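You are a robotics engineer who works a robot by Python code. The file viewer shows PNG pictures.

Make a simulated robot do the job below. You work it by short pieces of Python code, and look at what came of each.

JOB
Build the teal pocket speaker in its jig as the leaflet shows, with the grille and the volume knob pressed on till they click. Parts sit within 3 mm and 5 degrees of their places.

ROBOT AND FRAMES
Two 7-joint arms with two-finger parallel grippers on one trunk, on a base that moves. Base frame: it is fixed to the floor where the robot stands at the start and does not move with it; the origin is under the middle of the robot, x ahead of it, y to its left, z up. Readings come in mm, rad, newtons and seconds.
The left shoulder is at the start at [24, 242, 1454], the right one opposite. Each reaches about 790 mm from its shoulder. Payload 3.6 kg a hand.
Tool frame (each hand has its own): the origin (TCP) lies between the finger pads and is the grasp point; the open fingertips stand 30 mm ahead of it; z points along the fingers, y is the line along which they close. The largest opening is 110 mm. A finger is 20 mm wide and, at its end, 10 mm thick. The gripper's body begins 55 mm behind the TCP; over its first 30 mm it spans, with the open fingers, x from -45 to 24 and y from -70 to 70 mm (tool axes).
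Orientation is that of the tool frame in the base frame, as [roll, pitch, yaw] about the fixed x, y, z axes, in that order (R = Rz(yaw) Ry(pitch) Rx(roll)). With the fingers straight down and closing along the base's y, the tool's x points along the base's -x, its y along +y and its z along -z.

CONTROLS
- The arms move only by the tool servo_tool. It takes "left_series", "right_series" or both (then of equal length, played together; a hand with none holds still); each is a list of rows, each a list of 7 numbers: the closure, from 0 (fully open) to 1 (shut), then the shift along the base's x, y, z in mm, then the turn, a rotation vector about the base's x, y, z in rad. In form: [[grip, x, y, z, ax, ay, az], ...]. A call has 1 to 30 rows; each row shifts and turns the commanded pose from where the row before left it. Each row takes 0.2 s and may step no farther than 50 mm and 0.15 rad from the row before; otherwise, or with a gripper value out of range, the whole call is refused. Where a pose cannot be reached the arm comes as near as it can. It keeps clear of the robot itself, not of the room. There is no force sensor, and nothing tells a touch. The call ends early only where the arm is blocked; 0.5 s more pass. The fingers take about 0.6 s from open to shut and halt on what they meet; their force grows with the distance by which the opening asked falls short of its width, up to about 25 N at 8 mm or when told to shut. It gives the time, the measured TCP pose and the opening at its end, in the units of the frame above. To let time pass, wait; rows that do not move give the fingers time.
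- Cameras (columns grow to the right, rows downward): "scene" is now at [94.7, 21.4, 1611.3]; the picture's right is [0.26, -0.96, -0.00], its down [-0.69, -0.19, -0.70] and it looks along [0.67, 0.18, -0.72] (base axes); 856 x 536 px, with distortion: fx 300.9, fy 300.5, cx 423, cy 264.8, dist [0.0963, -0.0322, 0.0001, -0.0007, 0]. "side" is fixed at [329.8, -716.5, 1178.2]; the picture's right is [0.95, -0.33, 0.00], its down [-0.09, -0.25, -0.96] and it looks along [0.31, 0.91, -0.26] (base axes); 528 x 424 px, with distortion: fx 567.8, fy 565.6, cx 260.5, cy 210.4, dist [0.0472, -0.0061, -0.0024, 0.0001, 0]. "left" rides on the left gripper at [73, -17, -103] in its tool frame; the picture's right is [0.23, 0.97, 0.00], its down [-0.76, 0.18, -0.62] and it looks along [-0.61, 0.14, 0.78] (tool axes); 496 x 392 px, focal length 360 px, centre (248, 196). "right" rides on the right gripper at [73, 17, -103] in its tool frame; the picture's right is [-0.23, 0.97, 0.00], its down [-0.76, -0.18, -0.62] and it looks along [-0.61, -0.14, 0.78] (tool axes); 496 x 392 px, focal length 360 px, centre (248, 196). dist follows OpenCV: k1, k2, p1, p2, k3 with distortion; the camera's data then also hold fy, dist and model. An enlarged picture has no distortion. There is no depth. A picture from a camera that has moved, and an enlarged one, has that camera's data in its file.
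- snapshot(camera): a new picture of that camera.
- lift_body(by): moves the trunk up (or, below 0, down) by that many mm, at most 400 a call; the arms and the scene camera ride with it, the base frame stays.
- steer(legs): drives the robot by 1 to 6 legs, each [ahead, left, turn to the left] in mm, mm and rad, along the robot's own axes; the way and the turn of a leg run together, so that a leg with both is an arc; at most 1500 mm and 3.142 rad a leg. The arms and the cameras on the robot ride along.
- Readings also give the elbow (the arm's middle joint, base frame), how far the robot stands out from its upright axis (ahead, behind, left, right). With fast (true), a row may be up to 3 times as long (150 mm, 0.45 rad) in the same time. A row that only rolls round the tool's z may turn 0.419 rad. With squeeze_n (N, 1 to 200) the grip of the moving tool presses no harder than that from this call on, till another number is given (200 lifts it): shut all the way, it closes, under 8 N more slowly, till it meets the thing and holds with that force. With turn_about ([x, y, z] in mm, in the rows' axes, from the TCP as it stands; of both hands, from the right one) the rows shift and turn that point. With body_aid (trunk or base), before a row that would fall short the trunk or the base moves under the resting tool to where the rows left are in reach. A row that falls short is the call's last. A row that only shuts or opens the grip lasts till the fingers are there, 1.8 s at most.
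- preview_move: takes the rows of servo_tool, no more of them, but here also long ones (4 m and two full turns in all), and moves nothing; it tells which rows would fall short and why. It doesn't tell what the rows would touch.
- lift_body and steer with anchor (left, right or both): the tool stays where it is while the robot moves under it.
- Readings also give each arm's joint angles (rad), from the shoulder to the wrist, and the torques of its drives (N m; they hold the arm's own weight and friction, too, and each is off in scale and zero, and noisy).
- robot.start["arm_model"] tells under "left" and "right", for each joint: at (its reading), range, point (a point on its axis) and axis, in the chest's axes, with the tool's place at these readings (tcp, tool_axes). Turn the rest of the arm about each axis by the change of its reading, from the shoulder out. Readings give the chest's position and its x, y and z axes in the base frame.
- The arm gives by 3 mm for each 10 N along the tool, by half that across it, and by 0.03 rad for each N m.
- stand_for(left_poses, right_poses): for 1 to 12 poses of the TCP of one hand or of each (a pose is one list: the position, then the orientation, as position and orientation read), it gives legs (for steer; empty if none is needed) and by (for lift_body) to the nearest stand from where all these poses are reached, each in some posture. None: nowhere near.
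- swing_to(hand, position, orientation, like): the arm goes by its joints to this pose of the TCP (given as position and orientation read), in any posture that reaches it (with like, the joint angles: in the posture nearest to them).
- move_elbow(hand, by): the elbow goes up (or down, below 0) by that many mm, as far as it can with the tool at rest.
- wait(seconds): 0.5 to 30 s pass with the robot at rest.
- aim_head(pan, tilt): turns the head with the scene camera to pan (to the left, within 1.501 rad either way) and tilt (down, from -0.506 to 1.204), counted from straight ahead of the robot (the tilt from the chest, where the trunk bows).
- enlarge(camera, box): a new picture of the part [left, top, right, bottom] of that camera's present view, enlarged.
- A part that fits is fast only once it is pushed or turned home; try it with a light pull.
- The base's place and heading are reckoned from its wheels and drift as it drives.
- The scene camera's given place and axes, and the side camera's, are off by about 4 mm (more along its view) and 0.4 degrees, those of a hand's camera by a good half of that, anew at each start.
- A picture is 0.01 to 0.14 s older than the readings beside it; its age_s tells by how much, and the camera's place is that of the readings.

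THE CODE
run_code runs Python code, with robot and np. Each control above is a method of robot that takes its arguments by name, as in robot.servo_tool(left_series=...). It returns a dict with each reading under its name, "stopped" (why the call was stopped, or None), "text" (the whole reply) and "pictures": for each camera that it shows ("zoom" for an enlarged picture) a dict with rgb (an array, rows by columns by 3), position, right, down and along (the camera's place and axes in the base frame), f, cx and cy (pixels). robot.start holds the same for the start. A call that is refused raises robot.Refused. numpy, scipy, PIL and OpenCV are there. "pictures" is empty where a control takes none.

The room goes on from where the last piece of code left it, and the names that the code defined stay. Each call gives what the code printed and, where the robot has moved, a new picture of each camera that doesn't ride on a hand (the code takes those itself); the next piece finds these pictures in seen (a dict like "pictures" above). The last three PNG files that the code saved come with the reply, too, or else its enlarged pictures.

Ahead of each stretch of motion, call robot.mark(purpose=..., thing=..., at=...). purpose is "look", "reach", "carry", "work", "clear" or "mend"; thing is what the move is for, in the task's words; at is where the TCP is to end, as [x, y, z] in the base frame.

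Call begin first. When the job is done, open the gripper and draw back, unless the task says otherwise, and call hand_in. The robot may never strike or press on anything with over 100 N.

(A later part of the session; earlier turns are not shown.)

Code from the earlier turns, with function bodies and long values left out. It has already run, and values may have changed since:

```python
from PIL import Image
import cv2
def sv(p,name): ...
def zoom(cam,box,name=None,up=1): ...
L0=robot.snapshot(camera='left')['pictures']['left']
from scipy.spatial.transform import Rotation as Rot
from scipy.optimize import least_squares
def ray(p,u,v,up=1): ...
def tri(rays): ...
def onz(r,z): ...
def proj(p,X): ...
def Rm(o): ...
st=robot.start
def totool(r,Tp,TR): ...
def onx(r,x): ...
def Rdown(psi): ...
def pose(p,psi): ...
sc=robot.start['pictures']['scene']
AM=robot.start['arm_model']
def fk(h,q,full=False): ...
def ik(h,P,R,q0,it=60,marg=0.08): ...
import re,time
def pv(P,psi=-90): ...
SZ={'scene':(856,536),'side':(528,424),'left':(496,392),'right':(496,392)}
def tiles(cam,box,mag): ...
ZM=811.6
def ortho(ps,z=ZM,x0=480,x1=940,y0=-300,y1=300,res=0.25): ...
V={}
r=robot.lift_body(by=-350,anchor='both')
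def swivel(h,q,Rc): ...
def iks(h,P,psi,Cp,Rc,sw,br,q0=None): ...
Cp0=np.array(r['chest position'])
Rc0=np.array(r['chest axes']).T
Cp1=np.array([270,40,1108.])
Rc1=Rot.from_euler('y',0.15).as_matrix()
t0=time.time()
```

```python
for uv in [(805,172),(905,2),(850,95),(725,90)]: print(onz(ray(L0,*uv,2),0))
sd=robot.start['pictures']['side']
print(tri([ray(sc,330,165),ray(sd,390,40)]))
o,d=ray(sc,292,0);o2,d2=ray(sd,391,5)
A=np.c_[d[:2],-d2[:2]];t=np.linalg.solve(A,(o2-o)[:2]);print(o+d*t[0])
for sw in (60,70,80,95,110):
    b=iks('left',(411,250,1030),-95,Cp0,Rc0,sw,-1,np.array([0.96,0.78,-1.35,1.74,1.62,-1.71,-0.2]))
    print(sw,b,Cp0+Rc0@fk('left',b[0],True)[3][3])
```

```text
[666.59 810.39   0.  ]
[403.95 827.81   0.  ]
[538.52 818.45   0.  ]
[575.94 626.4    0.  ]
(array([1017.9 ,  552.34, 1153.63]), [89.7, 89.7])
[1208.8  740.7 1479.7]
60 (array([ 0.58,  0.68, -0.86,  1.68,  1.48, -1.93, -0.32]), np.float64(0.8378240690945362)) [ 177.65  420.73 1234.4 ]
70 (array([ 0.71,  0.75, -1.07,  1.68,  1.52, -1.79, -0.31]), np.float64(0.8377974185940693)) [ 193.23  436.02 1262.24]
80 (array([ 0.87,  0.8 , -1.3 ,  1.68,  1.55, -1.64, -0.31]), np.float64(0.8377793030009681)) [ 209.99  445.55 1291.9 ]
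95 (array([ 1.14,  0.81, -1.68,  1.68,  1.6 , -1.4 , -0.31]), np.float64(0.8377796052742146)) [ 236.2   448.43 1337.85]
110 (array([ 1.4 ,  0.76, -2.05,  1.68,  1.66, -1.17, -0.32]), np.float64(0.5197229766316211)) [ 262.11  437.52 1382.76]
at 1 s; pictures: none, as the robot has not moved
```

```python
robot.mark(purpose='reach',thing='the baffle plate',at=[411,260,1010])
ps=pose((411,260,1010),-95)
r=robot.swing_to(hand='left',position=ps[:3],orientation=ps[3:],like=[1.0,0.8,-1.5,1.62,1.57,-1.45,-0.31]);print(r['text']);last=r
if r['stopped'] is None and r['left_elbow'][1]>380:
    robot.mark(purpose='reach',thing='the battery',at=[821,-26,847])
    r=robot.lift_body(by=-336,anchor='both');print(r['text']);last=r
```

```text
time: 3.9
left_position: [411.6, 259.8, 1009.0]
left_orientation: [3.138, -0.001, 1.486]
left_gripper_width: 110.1
left_joint angles: [0.956, 0.815, -1.47, 1.632, 1.532, -1.477, -0.354]
left_joint torques: [11.4, 1.81, 6.72, 1.54, 0.16, -0.05, 0.01]
left_elbow: [218.2, 449.2, 1303.4]
right_position: [386.4, -144.7, 1076.8]
right_orientation: [3.141, -0.002, 3.142]
right_gripper_width: 109.8
right_joint angles: [1.403, 0.595, -1.909, 1.838, -2.251, 1.414, -2.224]
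right_joint torques: [14.31, 0.45, 6.84, 1.12, 0.16, 0.1, 0.08]
right_elbow: [291.1, -396.1, 1380.9]
trunk travel left (down, up): [-554.0, 209.0]
robot x, y, heading: [-1.4, 1.6, 0.001]
stands out: [482.0, 272.0, 518.0, 464.0]
chest position: [5.5, -0.6, 1439.7]
chest axes: [[0.9999, 0.0, -0.0146], [0.0, 1.0, 0.0], [0.0146, 0.0, 0.9999]]
head pan, tilt: [0.265, 0.798]
time: 9.5
left_position: [411.3, 259.8, 1009.4]
left_orientation: [3.138, -0.001, 1.488]
left_gripper_width: 110.1
left_joint angles: [1.955, 1.084, -1.381, 2.204, 2.618, -2.236, 0.298]
left_joint torques: [9.36, -2.74, 6.4, -2.27, 0.08, 0.17, -0.11]
left_elbow: [272.2, 503.9, 1133.6]
right_position: [384.7, -144.1, 1076.7]
right_orientation: [3.141, -0.001, 3.142]
right_gripper_width: 109.8
right_joint angles: [2.279, 0.714, -1.504, 2.129, -1.772, 2.087, -2.393]
right_joint torques: [10.89, -1.21, 5.91, -2.65, 0.07, 0.05, 0.1]
right_elbow: [330.2, -424.0, 1216.7]
trunk travel left (down, up): [-218.0, 545.0]
robot x, y, heading: [-1.4, 1.6, 0.001]
stands out: [482.0, 272.0, 570.0, 487.0]
chest position: [82.4, -0.7, 1105.2]
chest axes: [[0.9731, 0.0, -0.2305], [0.0, 1.0, -0.0001], [0.2305, 0.0001, 0.9731]]
head pan, tilt: [0.265, 0.798]
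at 10 s; pictures: scene, side
```

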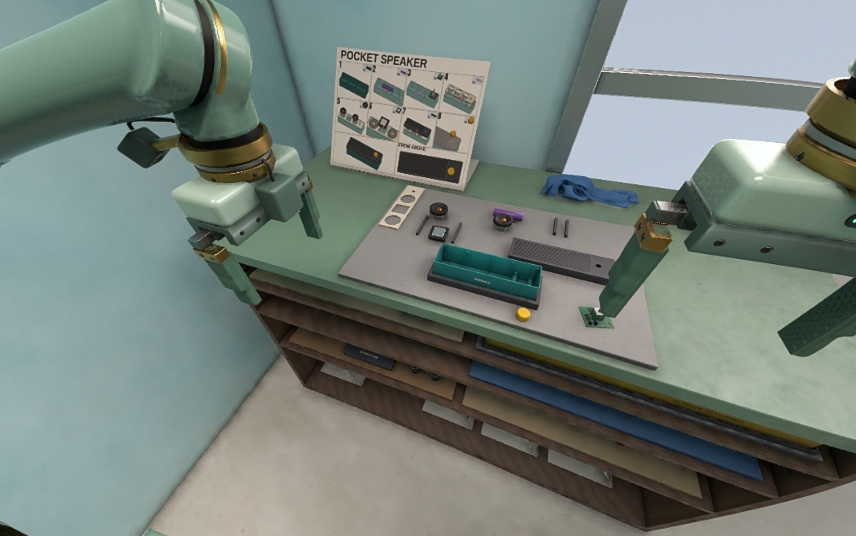

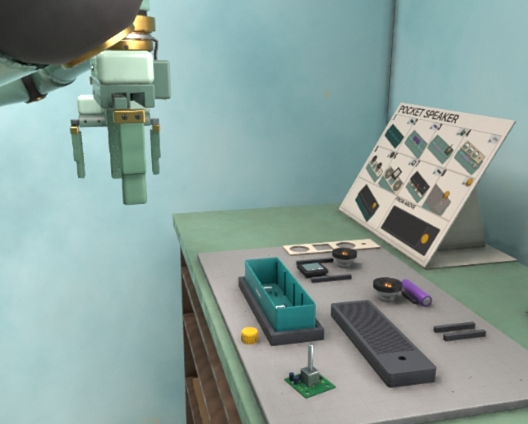

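```python
V['scene1']=dict(cam='scene',t=tiles('scene',[335,180,665,372],4),ph=0)
print(V['scene1']['t'][0]['position'])
robot.mark(purpose='reach',thing='the battery',at=[821,-26,847])
r=robot.steer(legs=[[200,35,0]]);print(r['text']);last=r
```

```text
[ 195.8   21.5 1257.1]
time: 12.9
left_position: [614.3, 294.7, 1008.3]
left_orientation: [3.137, 0.001, 1.484]
left_gripper_width: 110.1
left_joint angles: [1.953, 1.084, -1.382, 2.203, 2.616, -2.234, 0.297]
left_joint torques: [9.52, -1.85, 6.63, -2.09, 0.18, 0.03, -0.02]
left_elbow: [474.8, 542.4, 1132.5]
right_position: [587.2, -109.7, 1076.4]
right_orientation: [-3.141, -0.003, 3.136]
right_gripper_width: 109.8
right_joint angles: [2.278, 0.714, -1.506, 2.129, -1.772, 2.086, -2.391]
right_joint torques: [11.43, -1.02, 6.56, -2.77, 0.21, 0.17, 0.08]
right_elbow: [527.5, -388.7, 1218.0]
trunk travel left (down, up): [-218.0, 545.0]
robot x, y, heading: [199.7, 33.6, -0.005]
stands out: [482.0, 322.0, 570.0, 487.0]
chest position: [286.0, 36.9, 1105.4]
chest axes: [[0.9729, -0.0043, -0.2313], [0.0044, 1.0, -0.0001], [0.2312, -0.001, 0.9729]]
head pan, tilt: [0.265, 0.798]
at 13 s; pictures: scene, side, 090_zoom.png, 091_zoom.png, 092_zoom.png
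```

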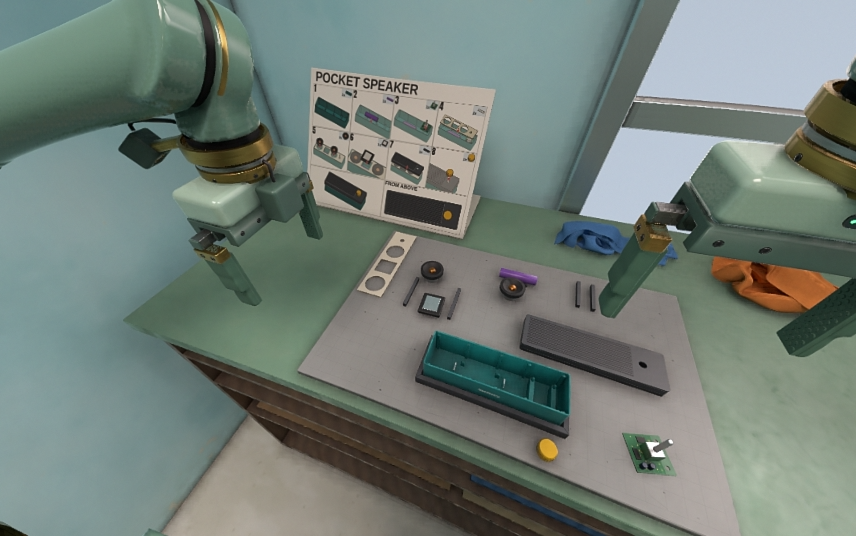

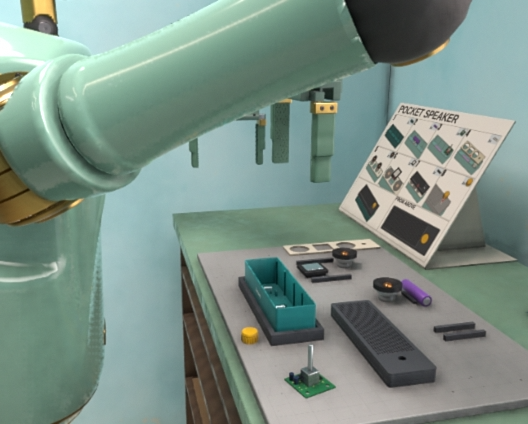

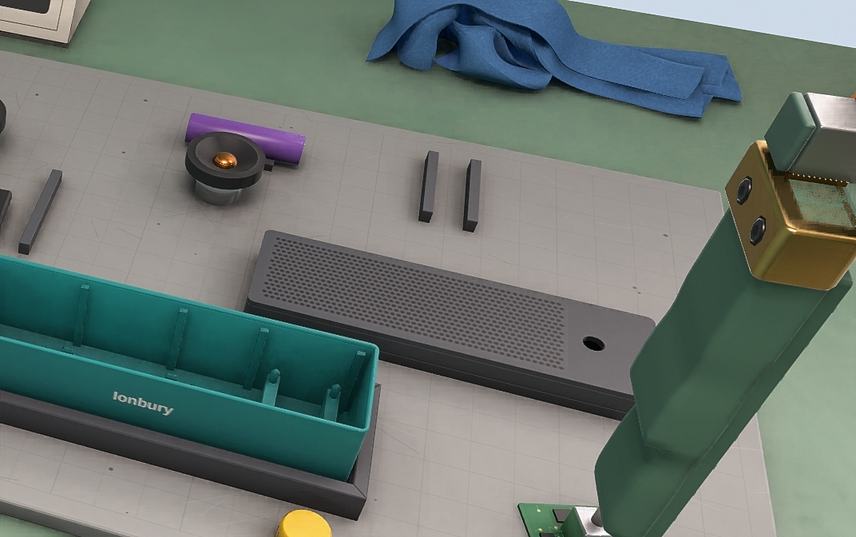

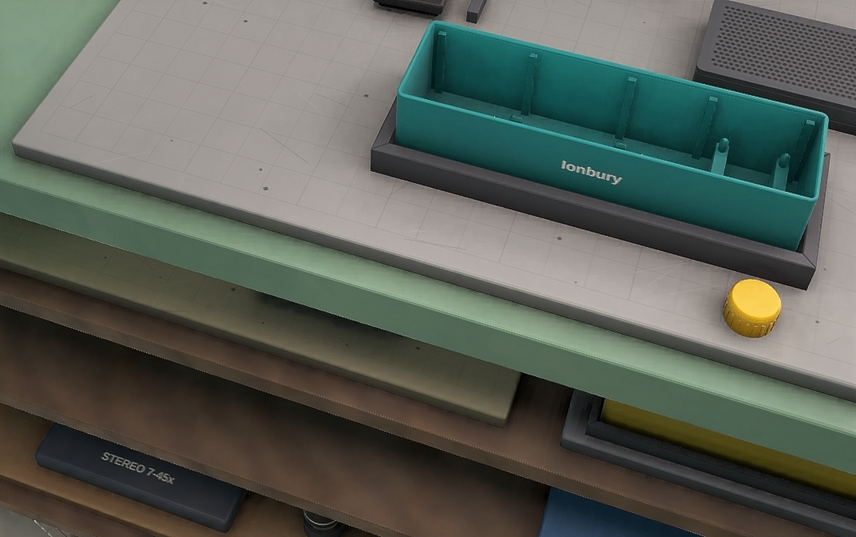

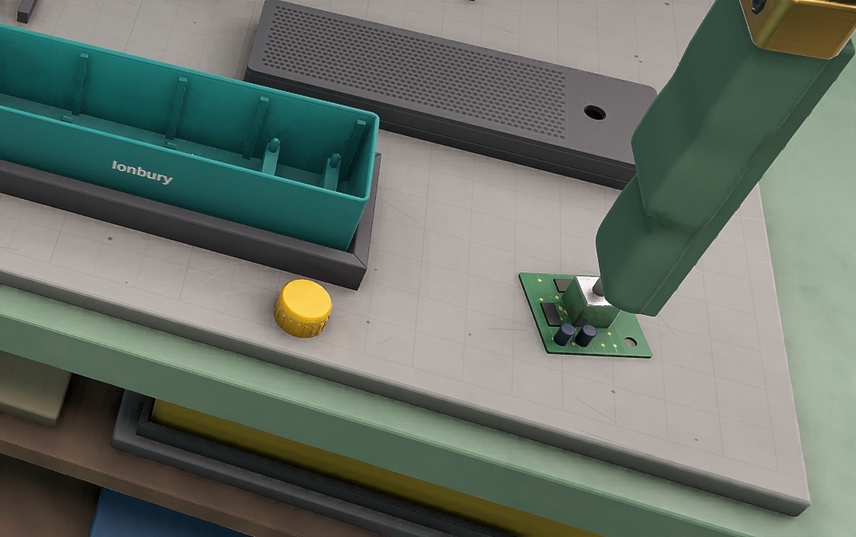

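```python
def hp(h,r=None):
    r=r or last
    return np.array(r[h+'_position'],float),Rm(r[h+'_orientation'])
def addview(name,cam,box=None,mag=3):
    if box is None: box=[0,0,496,262]
    V[name]=dict(cam=cam,t=tiles(cam,box,mag),ph=1)
    if cam in('left','right'): V[name]['P'],V[name]['R']=hp(cam)
    return V[name]
addview('scene2','scene',[295,225,740,536],4)
addview('right1','right');addview('left1','left')
A1=zoom('scene',[410,325,580,440],'a.png',1.7)
p=zoom('scene',[345,90,440,145],'b.png',1.5)
Image.fromarray(ortho(V['scene2']['t'],res=0.5)).save('c.png')
```

```text
at 13 s; pictures: a.png, b.png, c.png
```

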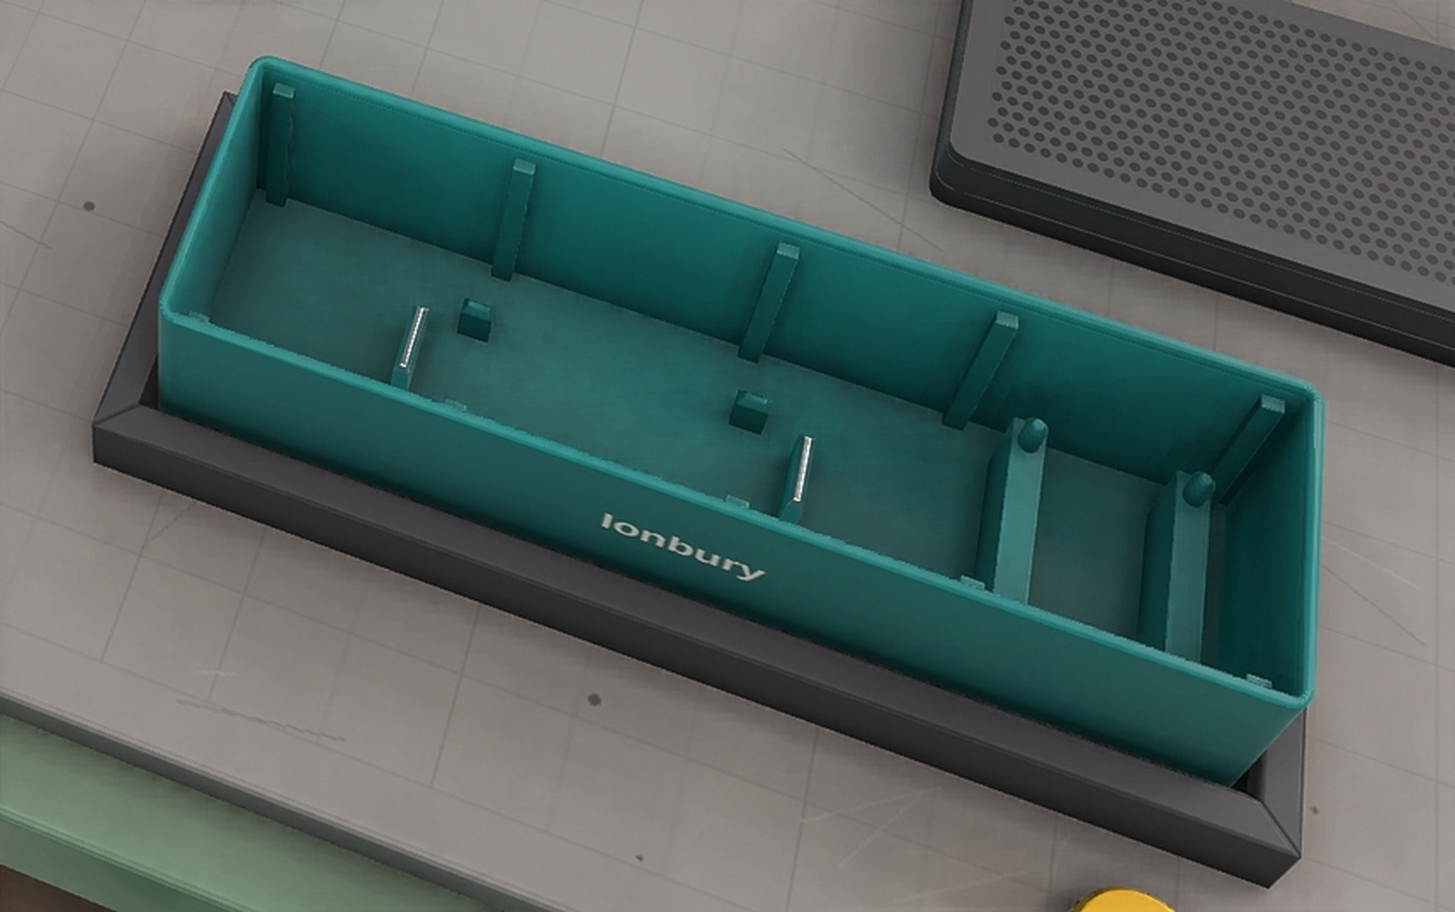

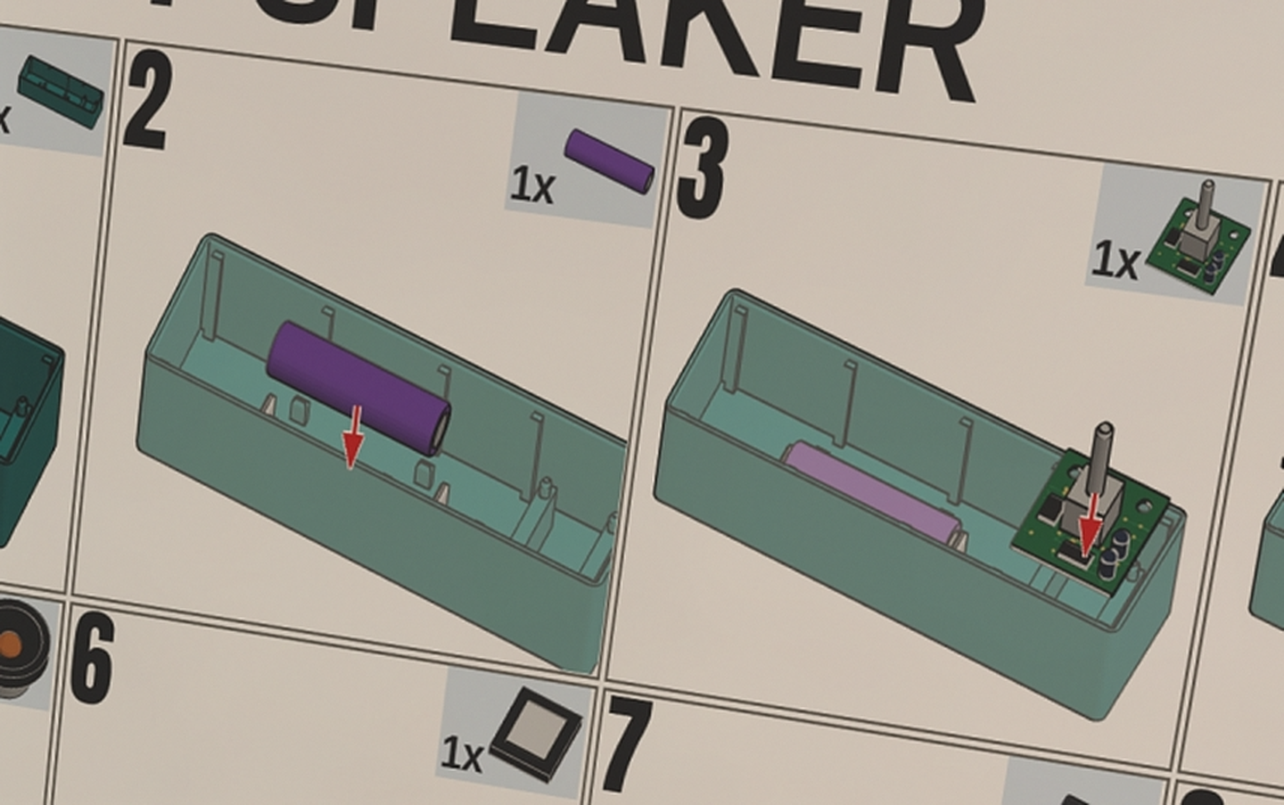

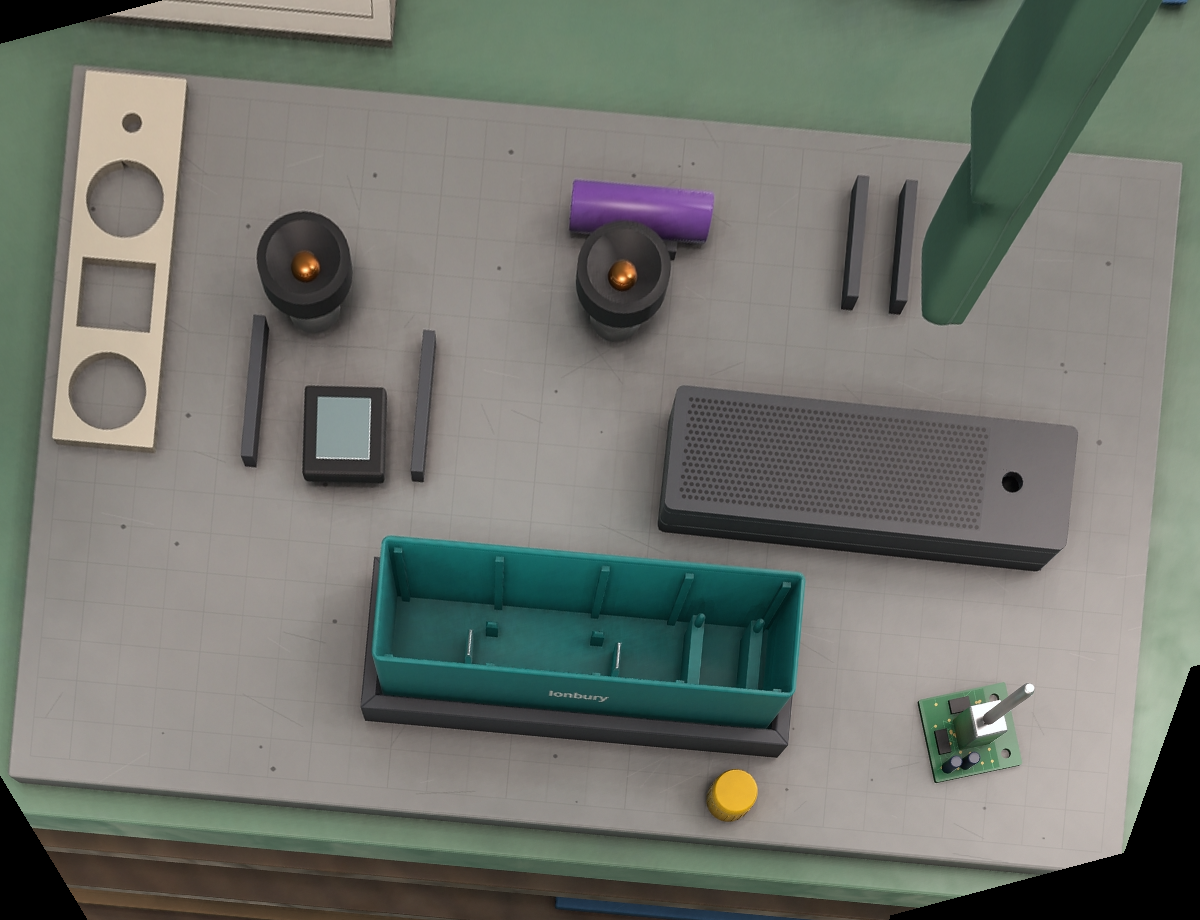

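```python
dpx=[(511,152),(693,163),(679,168),(375,175),(248,226),(499,268),(1108,263),(1063,364),(1066,372),(556,391),(188,415),(1099,442),(123,526),(177,543),(334,621),(262,747),(273,768),(583,756),(617,795),(786,788),(872,779),(984,807),(1043,838),(794,728),(634,174)]
DOT=np.array([[940-0.5*r_,300-0.5*c_] for c_,r_ in dpx])
CAL={c:np.zeros(6) for c in SZ}; PH=np.zeros(3); VN={}
def corr(p,cam,ph=1,vn=None,cal=None,phv=None):
    c=(CAL[cam] if cal is None else cal)+(0 if vn is None else vn)
    R=np.c_[p['right'],p['down'],p['along']];U,_,Wt=np.linalg.svd(R);R=U@Wt
    pos=np.array(p['position'],float)+R@c[:3];R=R@Rot.from_rotvec(c[3:]).as_matrix()
    if ph==0 and cam!='side':
        g=PH if phv is None else phv
        Z=Rot.from_euler('z',g[2]).as_matrix();pos=Z@pos+[g[0],g[1],0];R=Z@R
    q=dict(p);q.update(position=pos,right=R[:,0],down=R[:,1],along=R[:,2]);return q
def cview(n): v=V[n]; return [corr(p,v['cam'],v['ph'],VN.get(n)) for p in v['t']]
def finddots(n,rad=5.0,dbg=False):
    v=V[n];ts=cview(n);out={}
    for i,(x,y) in enumerate(DOT):
        X=np.array([x,y,ZM]);best=None
        for p0_,p in zip(v['t'],ts):
            if (X-p['position'])@p['along']<30: continue
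            u,w=proj(p,X)[0];H,W=p['rgb'].shape[:2];m=min(u,W-u,w,H-w)
            if m>8 and (best is None or m>best[0]):best=(m,p0_,p)
        if best is None: continue
        _,p0_,p=best;res=0.1;h=rad+3.5
        im=ortho([p],ZM,x-h,x+h,y-h,y+h,res).astype(float);g=im.mean(2)
        valid=g>5
        bg=cv2.medianBlur(g.astype(np.uint8),45).astype(float)
        d=np.where(valid,(bg-g)/np.maximum(bg,20),0)
        ds=cv2.GaussianBlur(d,(0,0),3)
        yy,xx=np.mgrid[:g.shape[0],:g.shape[1]];c0=h/res
        ds2=np.where(np.hypot(yy-c0,xx-c0)<rad/res,ds,-1)
        a,b=np.unravel_index(ds2.argmax(),ds.shape);pk=ds[a,b]
        rr=np.hypot(yy-a,xx-b);ring=(rr>22)&(rr<32)
        col=im[ring].mean(0)
        if pk<0.055 or not valid[ring].all() or np.percentile(np.abs(ds[ring]),97)>0.45*pk or col.mean()<85 or (col.max()-col.min())/col.mean()>0.16 or g[ring].std()/col.mean()>0.06: continue
        wgt=np.clip(ds-0.45*pk,0,None)*(rr<22)
        a=(wgt*yy).sum()/wgt.sum();b=(wgt*xx).sum()/wgt.sum()
        Q=np.array([x+h-a*res,y+h-b*res,ZM]);uv=proj(p,Q)[0]
        out[i]=((uv[0]-p['cx'])/p['f'],(uv[1]-p['cy'])/p['f'],p0_)
        if dbg: print(n,i,np.round(Q[:2]-[x,y],2),round(pk,2))
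    v['dots']=out;return len(out)
for n in V: print(n,finddots(n,7 if V[n]['ph']==0 else 5,dbg=n in('right1','left1','side0','right0','left0')))
```

```text
scene0 22
side0 0 [-0.55 -0.46] 0.31
side0 1 [-0.71 -1.  ] 0.23
side0 2 [ 0.42 -1.2 ] 0.14
side0 3 [-0.77  0.07] 0.28
side0 6 [-0.66 -1.8 ] 0.34
side0 7 [-0.87 -1.29] 0.32
side0 8 [3.13 0.21] 0.32
side0 9 [-1.32 -0.68] 0.23
side0 10 [-1.75  0.37] 0.26
side0 11 [-1.   -1.83] 0.33
side0 12 [-2.15  0.6 ] 0.28
side0 15 [-2.24  0.64] 0.2
side0 16 [-2.75 -0.08] 0.3
side0 19 [-2.47 -1.66] 0.26
side0 20 [-1.97 -1.36] 0.2
side0 21 [-1.99 -1.83] 0.28
side0 22 [-1.44 -1.91] 0.21
side0 17
right0 19 [-2.28 -1.8 ] 0.26
right0 20 [-1.88 -1.27] 0.18
right0 21 [-1.95 -1.46] 0.24
right0 22 [-1.39 -1.39] 0.16
right0 23 [-1.93 -1.1 ] 0.15
right0 5
left0 12 [-5.65  1.46] 0.34
left0 13 [-5.65  1.69] 0.34
left0 14 [-5.22  1.1 ] 0.33
left0 15 [-5.09  1.86] 0.28
left0 16 [-5.52  1.18] 0.33
left0 5
scene1 19
scene2 22
right1 0 [ 0.82 -1.2 ] 0.33
right1 1 [ 0.61 -0.88] 0.21
right1 2 [ 1.79 -1.08] 0.13
right1 6 [ 0.65 -0.34] 0.26
right1 7 [0.61 0.22] 0.25
right1 8 [4.61 1.72] 0.25
right1 11 [ 0.61 -0.07] 0.25
right1 24 [ 0.09 -0.83] 0.3
right1 8
left1 4 [2.03 3.65] 0.31
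left1 10 [1.8 3.6] 0.3
left1 12 [1.68 3.52] 0.31
left1 13 [1.55 3.71] 0.32
left1 14 [1.43 3.21] 0.33
left1 15 [1.65 4.1 ] 0.29
left1 16 [1.17 3.44] 0.34
left1 7
at 13 s; pictures: none, as the robot has not moved
```

```python
EXTRA={}   # name -> list of (view name, x, y normalised, raw picture)
TOOLPT=[]  # (view name for camera, raw pic, xn, yn, P, R, point in the tool frame, sigma mm)
XP={}
def ba(verbose=True):
    global ZM,DOT,PH
    names=[n for n in V if V[n].get('dots') or any(o[0]==n for e in EXTRA.values() for o in e) or any(o[0]==n for o in TOOLPT)]
    cams=list(SZ);nd=len(DOT);ek=list(EXTRA)
    def base(n):
        p=V[n]['t'][0];R=np.c_[p['right'],p['down'],p['along']];U,_,Wt=np.linalg.svd(R);return np.array(p['position'],float),U@Wt
    B={n:base(n) for n in names}
    x0=np.r_[np.concatenate([CAL[c] for c in cams]),PH,ZM,DOT.ravel(),np.concatenate([VN.get(n,np.zeros(6)) for n in names]),np.concatenate([XP[k] for k in ek]) if ek else []]
    o1=28+2*nd;o2=o1+6*len(names)
    pri={'scene':[3,3,5,.006,.006,.006],'side':[5,5,6,.008,.008,.008],'left':[2,2,3,.004,.004,.004],'right':[2,2,3,.004,.004,.004]}
    pv_={'scene':[.3]*3+[.0006]*3,'side':[.01]*3+[1e-5]*3,'left':[.3]*3+[.0015]*3,'right':[.3]*3+[.0015]*3}
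    def f(x,rep=False):
        cal={c:x[6*i:6*i+6] for i,c in enumerate(cams)};g=x[24:27];z=x[27];D=x[28:o1].reshape(-1,2)
        res=[cal[c]/pri[c] for c in cams]+[g/[3,3,.006],(D-DOT).ravel()/50];PO={}
        for j,n in enumerate(names):
            v=V[n];vn=x[o1+6*j:o1+6*j+6];c=cal[v['cam']]+vn;res.append(vn/pv_[v['cam']])
            pos,R=B[n];pos=pos+R@c[:3];R=R@Rot.from_rotvec(c[3:]).as_matrix()
            if v['ph']==0 and v['cam']!='side':
                Z=Rot.from_euler('z',g[2]).as_matrix();pos=Z@pos+[g[0],g[1],0];R=Z@R
            PO[n]=(pos,R)
            if v.get('dots'):
                I=list(v['dots']);ob=np.array([v['dots'][i][:2] for i in I])
                Q=(np.c_[D[I],np.full(len(I),z)]-pos)@R;e=(Q[:,:2]-ob*Q[:,2:])
                res.append(e.ravel()/(0.12 if v['cam'] in('left','right') else 0.2))
                if rep: print(n,len(I),'rms %.2f max %.2f'%(np.sqrt((e**2).mean()),np.abs(e).max()),'vn',vn[:3],vn[3:]*1000)
        for j,k in enumerate(ek):
            X=x[o2+3*j:o2+3*j+3]
            for n,a,b in EXTRA[k]:
                Q=(X-PO[n][0])@PO[n][1];e=Q[:2]-np.array([a,b])*Q[2];res.append(e/0.35)
                if rep and np.abs(e).max()>0.6: print('extra',k,n,e)
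        for n,a,b,X,s in TOOLPT:
            Q=(X-PO[n][0])@PO[n][1];e=Q[:2]-np.array([a,b])*Q[2];res.append(e/s)
            if rep: print('tool',n,e)
        return np.concatenate(res)
    o=least_squares(f,x0,loss='soft_l1',f_scale=2,x_scale='jac');x=o.x
    for i,c in enumerate(cams): CAL[c]=x[6*i:6*i+6].copy()
    PH=x[24:27].copy();ZM=x[27];DOT=x[28:o1].reshape(-1,2).copy()
    for j,n in enumerate(names): VN[n]=x[o1+6*j:o1+6*j+6].copy()
    for j,k in enumerate(ek): XP[k]=x[o2+3*j:o2+3*j+3].copy()
    C=np.linalg.inv(o.jac.T@o.jac);sdv=np.sqrt(np.diag(C))
    if verbose: f(x,True)
    for i,c in enumerate(cams): print(c,CAL[c][:3],CAL[c][3:]*1000,'sd',sdv[6*i:6*i+3])
    print('PH',PH[:2],PH[2]*1000,'ZM %.2f +- %.2f'%(ZM,sdv[27]),'dot sd',sdv[28+18:28+20])
for n in V: V[n]['dots'].pop(8,None)
ba(False)
for n in V: finddots(n,1.5)
ba()
```

```text
scene [-0.51  0.47  0.41] [ 2.51 -1.13  0.55] sd [0.92 1.24 1.41]
side [-1.05 -0.18  7.07] [ 0.01  3.34 -0.6 ] sd [2.21 1.7  1.54]
left [-1.61  0.87  1.25] [-1.88  1.43 -0.08] sd [0.8  1.18 1.39]
right [ 0.38 -0.15 -0.95] [0.48 3.57 0.13] sd [1.22 1.39 1.48]
PH [3.14 2.36] -2.789023494268931 ZM 811.70 +- 1.68 dot sd [0.8  0.71]
scene0 22 rms 0.05 max 0.13 vn [-0.05 -0.06 -0.04] [-0.02 -0.08  0.19]
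side0 17 rms 0.02 max 0.06 vn [-0. -0.  0.] [-0.  0. -0.]
right0 5 rms 0.02 max 0.03 vn [ 0.03 -0.04  0.08] [ 0.4   0.33 -0.54]
left0 5 rms 0.02 max 0.05 vn [-0.02  0.04 -0.03] [-0.34 -0.1  -0.02]
scene1 20 rms 0.04 max 0.13 vn [0.03 0.12 0.09] [-0.1   0.04  0.02]
scene2 22 rms 0.03 max 0.07 vn [ 0.01 -0.05 -0.05] [ 0.14  0.03 -0.21]
right1 8 rms 0.02 max 0.03 vn [-0.02  0.04 -0.09] [-0.33  0.11  0.54]
left1 8 rms 0.01 max 0.03 vn [-0.01 -0.02  0.04] [0.09 0.29 0.  ]
scene [-0.58  0.48  0.44] [ 2.49 -1.07  0.41] sd [0.9  1.24 1.39]
side [-0.95 -0.19  7.01] [-0.03  3.22 -0.63] sd [2.19 1.68 1.5 ]
left [-1.57  0.86  1.28] [-1.82  1.36 -0.13] sd [0.77 1.12 1.38]
right [ 0.47 -0.13 -0.99] [ 0.47  3.4  -0.03] sd [1.2  1.38 1.47]
PH [3.14 2.4 ] -2.851537635333655 ZM 811.66 +- 1.67 dot sd [0.79 0.69]
at 13 s; pictures: none, as the robot has not moved
```

```python
def show(ps,z,cx,cy,hx,hy,name,res=None,step=10,marks=(),lines=(),gam=1.0):
    res=res or max(2*hx/900,2*hy/1300)
    im=ortho(ps,z,cx-hx,cx+hx,cy-hy,cy+hy,res).copy()
    if gam!=1: im=(255*(im/255.)**gam).astype(np.uint8)
    px=lambda x,y:((cy+hy-y)/res,(cx+hx-x)/res)
    for x in np.arange(np.ceil((cx-hx)/step)*step,cx+hx,step):
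        v=int(round(px(x,0)[1]));cv2.line(im,(0,v),(12,v),(255,255,0),1);cv2.putText(im,'%d'%x,(14,v+4),0,0.4,(255,255,0),1)
    for y in np.arange(np.ceil((cy-hy)/step)*step,cy+hy,step):
        u=int(round(px(0,y)[0]));cv2.line(im,(u,0),(u,12),(255,255,0),1);cv2.putText(im,'%d'%y,(u-12,24),0,0.4,(255,255,0),1)
    for m in marks:
        u,v=px(m[0],m[1])
        if len(m)>2: cv2.circle(im,(int(u*16),int(v*16)),int(m[2]/res*16),(255,0,0),1,cv2.LINE_AA,4)
        cv2.drawMarker(im,(int(round(u)),int(round(v))),(255,0,0),0,9,1)
    for l in lines:
        cv2.polylines(im,[np.int32([np.array(px(a[0],a[1]))*16 for a in l])],True,(255,0,0),1,cv2.LINE_AA,4)
    Image.fromarray(im).save(name);print(name,'x=%.2f-%.4f*row, y=%.2f-%.4f*col'%(cx+hx,res,cy+hy,res))
    return lambda c,r_:np.array([cx+hx-res*r_,cy+hy-res*c,z])
def cz(cam,box,name=None,up=1,view=None):
    p=zoom(cam,box,name,up);return corr(p,cam,1,VN.get(view))
def czat(cam,X,half,name=None,up=1,view=None):
    # enlarged picture round a point, half = half height in mm
    p=corr(robot.snapshot(camera=cam)['pictures'][cam],cam);u,v=proj(p,np.array(X,float))[0]
    W,H=SZ[cam];h=half*p['f']/((np.array(X)-p['position'])@p['along']);h=min(max(h,H/24),H/2);w=h*W/H
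    u=np.clip(u,w,W-w);v=np.clip(v,h,H-h)
    return cz(cam,[int(u-w),int(v-h),int(u+w),int(v+h)],name,up,view)
Z1=czat('scene',(810,-15,822),45,view='scene2')
fa=show([Z1],820.7,812,-18,40,55,'a.png',res=0.1)
Z2=czat('scene',(604,10,850),75,view='scene2')
fb=show([Z2],860,604,10,45,105,'b.png',res=0.15)
fc=show(cview('right1'),820.7,812,-18,40,55,'c.png',res=0.1)
```

```text
a.png x=852.00-0.1000*row, y=37.00-0.1000*col
b.png x=649.00-0.1500*row, y=115.00-0.1500*col
c.png x=852.00-0.1000*row, y=37.00-0.1000*col
at 13 s; pictures: a.png, b.png, c.png
```

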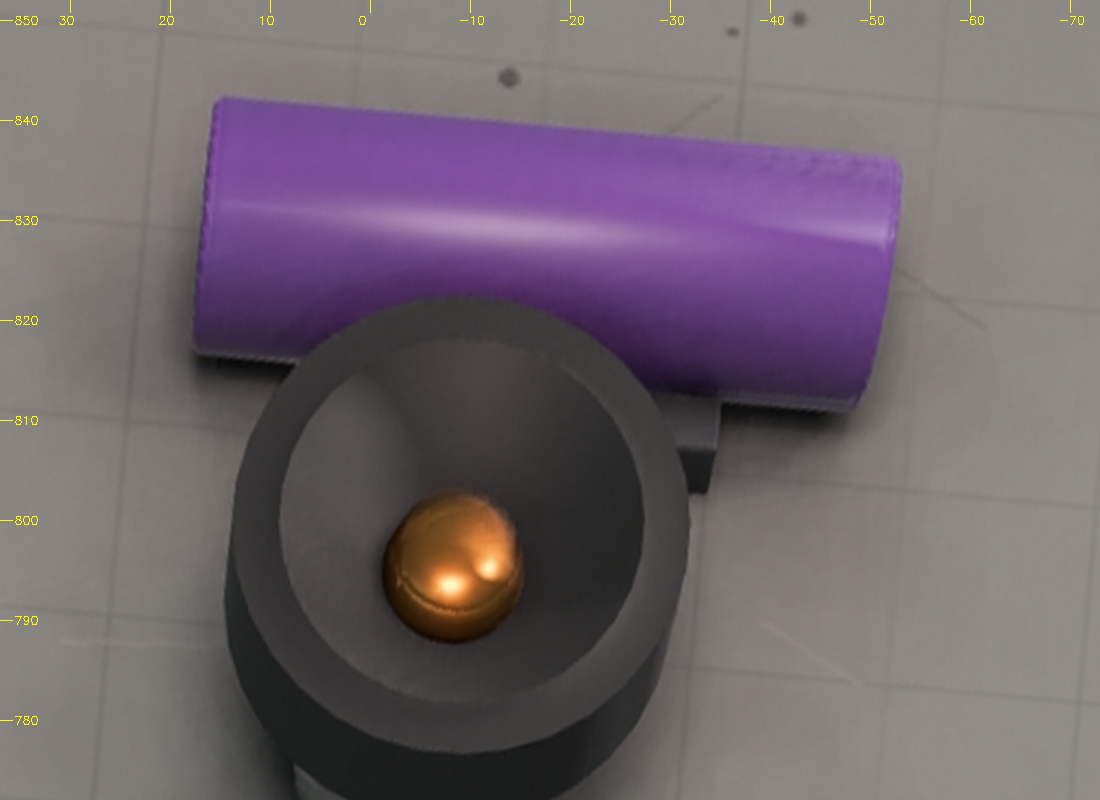

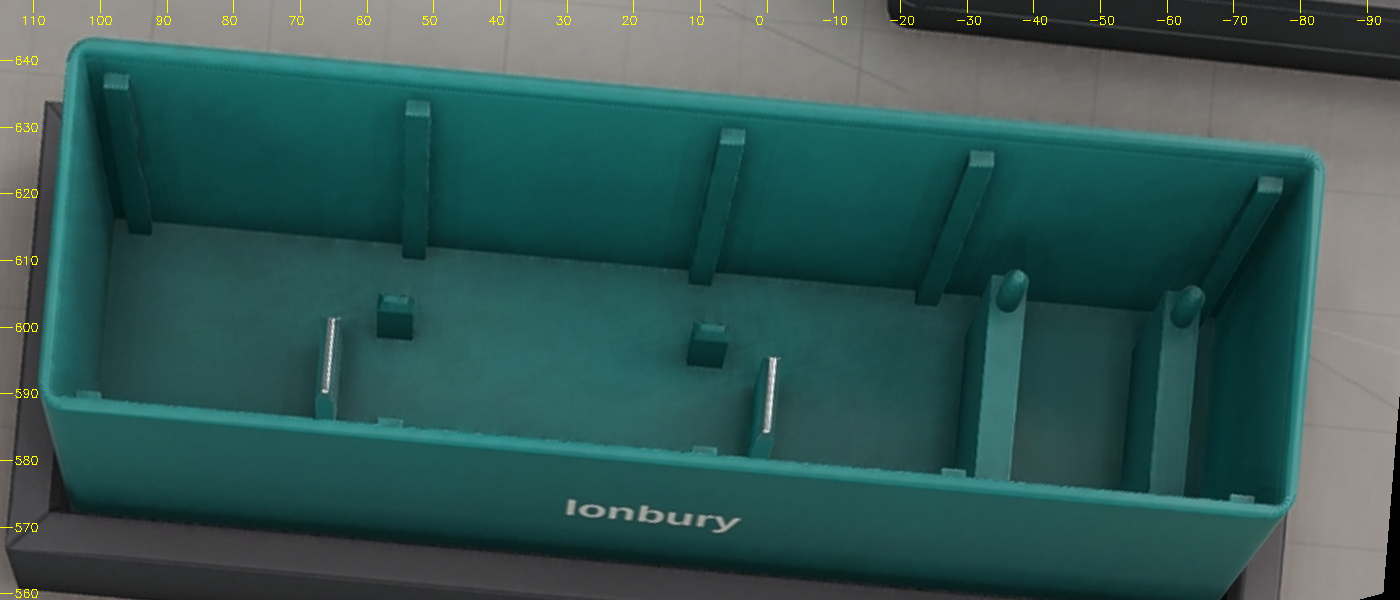

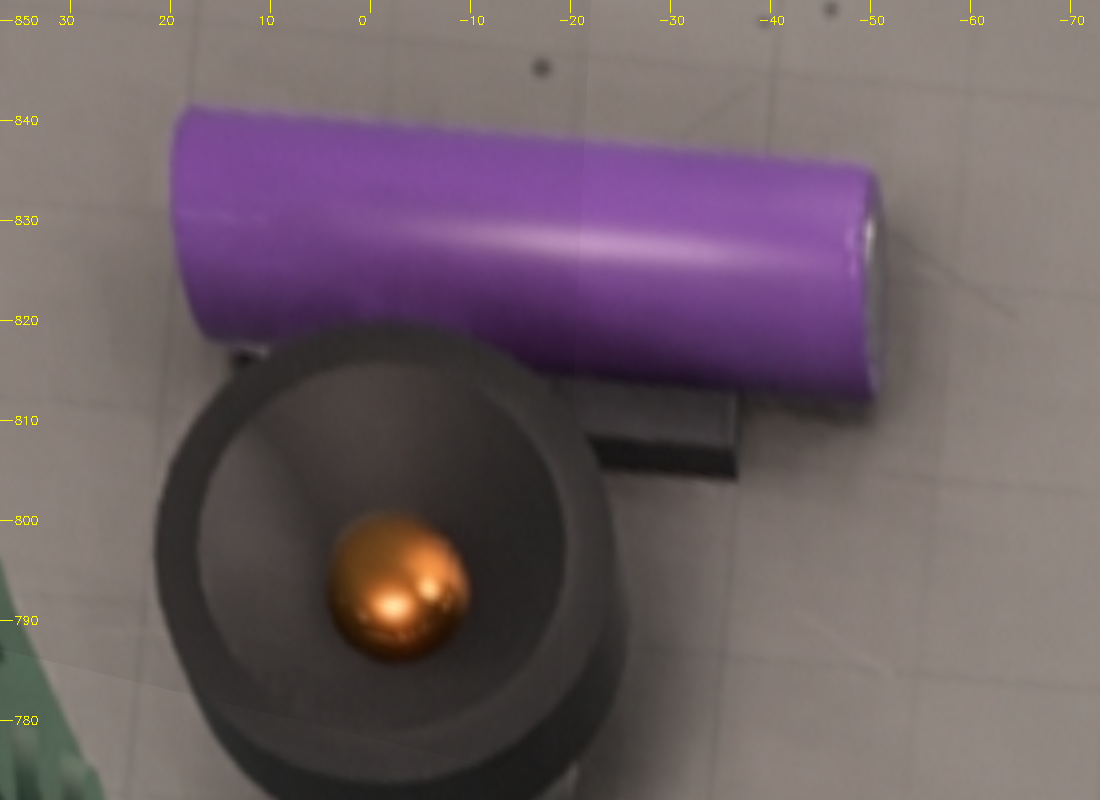

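```python
from scipy.spatial.transform import Slerp
GR={'left':0.0,'right':0.0}
def g_of(w): return float(np.clip(1-w/110.,0,1))
def psi_of(R): return np.degrees(np.arctan2(-R[1,0],-R[0,0]))
def plan(h,wps,vmax=38,acc=14,rmax=0.14,blend=35,start=None,vend=None):
    # wps: (position, psi or R or None, grip or None[, mm per row]); rounded corners, eased ends
    P,R=start or hp(h);g=GR[h]
    pts=[P];Rs=[R];gs=[g];vs=[]
    for w in wps:
        pts.append(np.array(w[0],float))
        Rs.append(Rs[-1] if w[1] is None else (Rdown(w[1]) if np.isscalar(w[1]) else w[1]))
        gs.append(gs[-1] if w[2] is None else w[2]);vs.append(w[3] if len(w)>3 else vmax)
    pts=np.array(pts);n=len(wps);N=200
    s=np.linspace(0,n,n*N+1);i=np.minimum(s.astype(int),n-1);t=s-i
    X=pts[i]+(pts[i+1]-pts[i])*t[:,None];Ls=np.linalg.norm(np.diff(pts,axis=0),axis=1)
    for k in range(1,n):
        b=min(blend,0.45*Ls[k-1],0.45*Ls[k])
        if b<1: continue
        a0=int(round(N*(k-b/Ls[k-1])));a1=int(round(N*(k+b/Ls[k])));u=np.linspace(0,1,a1-a0+1)[:,None]
        X[a0:a1+1]=(1-u)**2*X[a0]+2*u*(1-u)*pts[k]+u**2*X[a1]
    sl=Slerp(np.arange(n+1),Rot.from_matrix(np.array(Rs)));RR=sl(s)
    dl=np.linalg.norm(np.diff(X,axis=0),axis=1);da=(RR[1:]*RR[:-1].inv()).magnitude()
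    vv=np.array(vs)[i[:-1]]
    ds=np.maximum(np.hypot(dl,da*100),1e-6);v=np.minimum(np.where(dl>1e-9,vv*ds/np.maximum(dl,1e-9),1e3),np.where(da>1e-9,rmax*ds/np.maximum(da,1e-9),1e3))
    v=np.minimum(v,60);v0=min(4,v[0]);v[0]=v0;v[-1]=min(v[-1],vend or 3)
    for k in range(1,len(v)): v[k]=min(v[k],np.sqrt(v[k-1]**2+2*acc*ds[k]))
    for k in range(len(v)-2,-1,-1): v[k]=min(v[k],np.sqrt(v[k+1]**2+2*acc*ds[k]))
    T=np.r_[0,np.cumsum(ds/v)];m=max(1,int(np.ceil(T[-1])));sk=np.interp(np.linspace(0,T[-1],m+1),T,s);sk[-1]=n
    Xk=np.c_[[np.interp(sk,s,X[:,a]) for a in range(3)]].T;Rk=sl(sk);gk=np.interp(sk,np.arange(n+1),gs)
    return [[float(gk[k+1]),*map(float,Xk[k+1]-Xk[k]),*map(float,(Rk[k+1]*Rk[k].inv()).as_rotvec())] for k in range(m)]
def brief(r,hs=('left','right')):
    print('t',r['time'],'stopped',r['stopped'],[l for l in r['text'].split('\n') if ': ' not in l or 'reach' in l or 'block' in l or 'short' in l])
    for h in hs:
        P,R=hp(h,r);print(h,P,'psi %.2f'%psi_of(R),'tilt',np.degrees(R[:2,2]),'w',r[h+'_gripper_width'],'q',np.array(r[h+'_joint angles']),'tq',np.array(r[h+'_joint torques']),'elb',r[h+'_elbow'])
def run(h,rows,check=True,**kw):
    global last
    if check:
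        for_pv=robot.preview_move(**{h+'_series':rows[:30]})['text']
        if 'every row is in reach' not in for_pv: print('PREVIEW',for_pv);return None
    for k in range(0,len(rows),30):
        r=getattr(robot,'servo_tool')(**{h+'_series':rows[k:k+30]},**kw);last=r;GR[h]=rows[k:k+30][-1][0]
        if r['stopped']: break
    brief(r,(h,));return r
def go(h,wps,sq=None,**kw):
    rows=plan(h,wps,**kw);print(len(rows),'rows')
    return run(h,rows,**({'squeeze_n':sq} if sq else {}))
PSI=-4.9
BAT=np.array([826.2,-16.8,820.9])
rows=plan('right',[((826.2,-16.8,900),PSI,g_of(82))])
print(np.array(rows))
print(robot.preview_move(right_series=rows+[[rows[-1][0],0,0,-48,0,0,0],[0.4,0,0,80,0,0,0],[0.4,-217,47,0,0,0,0],[0.4,0,0,-78,0,0,0]])['text'])
```

```text
[[  0.01   6.09   2.37  -4.5    0.    -0.    -0.  ]
 [  0.02  16.56   6.44 -12.22   0.    -0.    -0.01]
 [  0.05  26.64  10.35 -19.66   0.    -0.    -0.01]
 [  0.08  29.04  11.29 -21.44   0.    -0.    -0.01]
 [  0.11  29.04  11.29 -21.44   0.    -0.    -0.01]
 [  0.15  29.04  11.29 -21.44   0.    -0.    -0.01]
 [  0.18  29.04  11.29 -21.44   0.    -0.    -0.01]
 [  0.21  29.04  11.29 -21.44   0.    -0.    -0.01]
 [  0.23  25.25   9.82 -18.64   0.    -0.    -0.01]
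 [  0.25  14.73   5.72 -10.87   0.    -0.    -0.  ]
 [  0.25   4.52   1.76  -3.34   0.    -0.    -0.  ]]
every row is in reach
at 13 s; pictures: scene, side
```

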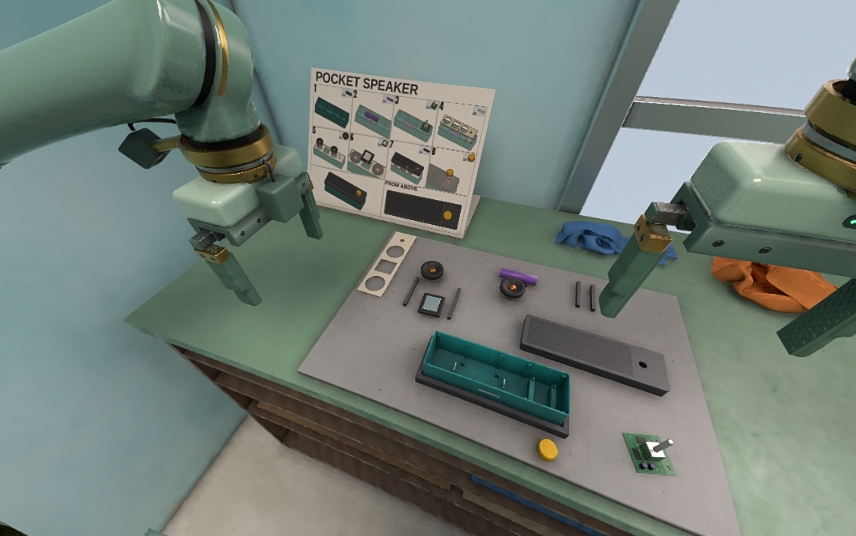

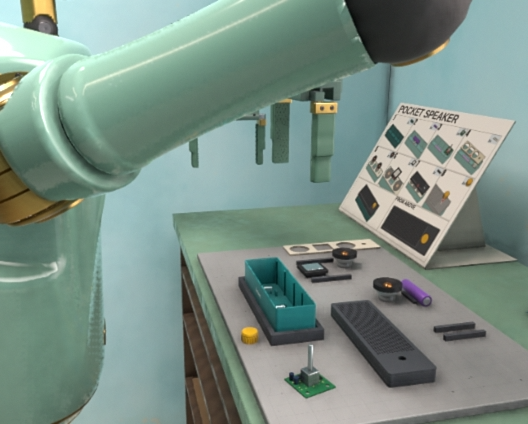

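```python
_plan=plan
def plan(h,wps,**kw):
    rows=_plan(h,wps,**kw)
    # the grip changes in one step per leg
    gs=[GR[h]]
    for w in wps: gs.append(gs[-1] if w[2] is None else w[2])
    k=0
    for r_ in rows:
        while k<len(wps)-1 and (abs(gs[k+1]-gs[k])<1e-9 and abs(r_[0]-gs[k+1])>1e-9 or abs(gs[k+1]-gs[k])>=1e-9 and not(min(gs[k],gs[k+1])-1e-9<=r_[0]<=max(gs[k],gs[k+1])+1e-9)): k+=1
        r_[0]=float(gs[k+1])
    return rows
robot.mark(purpose='reach',thing='the battery',at=[826,-17,853])
go('right',[((826.2,-16.8,925),PSI,g_of(82)),((826.2,-16.8,878),None,None,20)])
addview('right2','right')
P,R=hp('right')
Za=czat('side',P+[0,0,-38],42,'a.png',2)
Zb=czat('scene',P+[0,0,-38],45,'b.png',1.5)
Zc=cz('right',[60,40,440,270],'c.png',2.4)
```

```text
13 rows
t 16.3 stopped None []
right [824.5 -17.9 878.4] psi -5.08 tilt [0.12 0.01] w 82.0 q [ 1.84  0.11 -1.78  0.99 -1.95  1.71 -2.72] tq [19.3   0.43  6.29 -0.94  0.2   0.1   0.11] elb [617.2, -214.6, 1110.0]
at 16 s; pictures: scene, side, a.png, b.png, c.png
```

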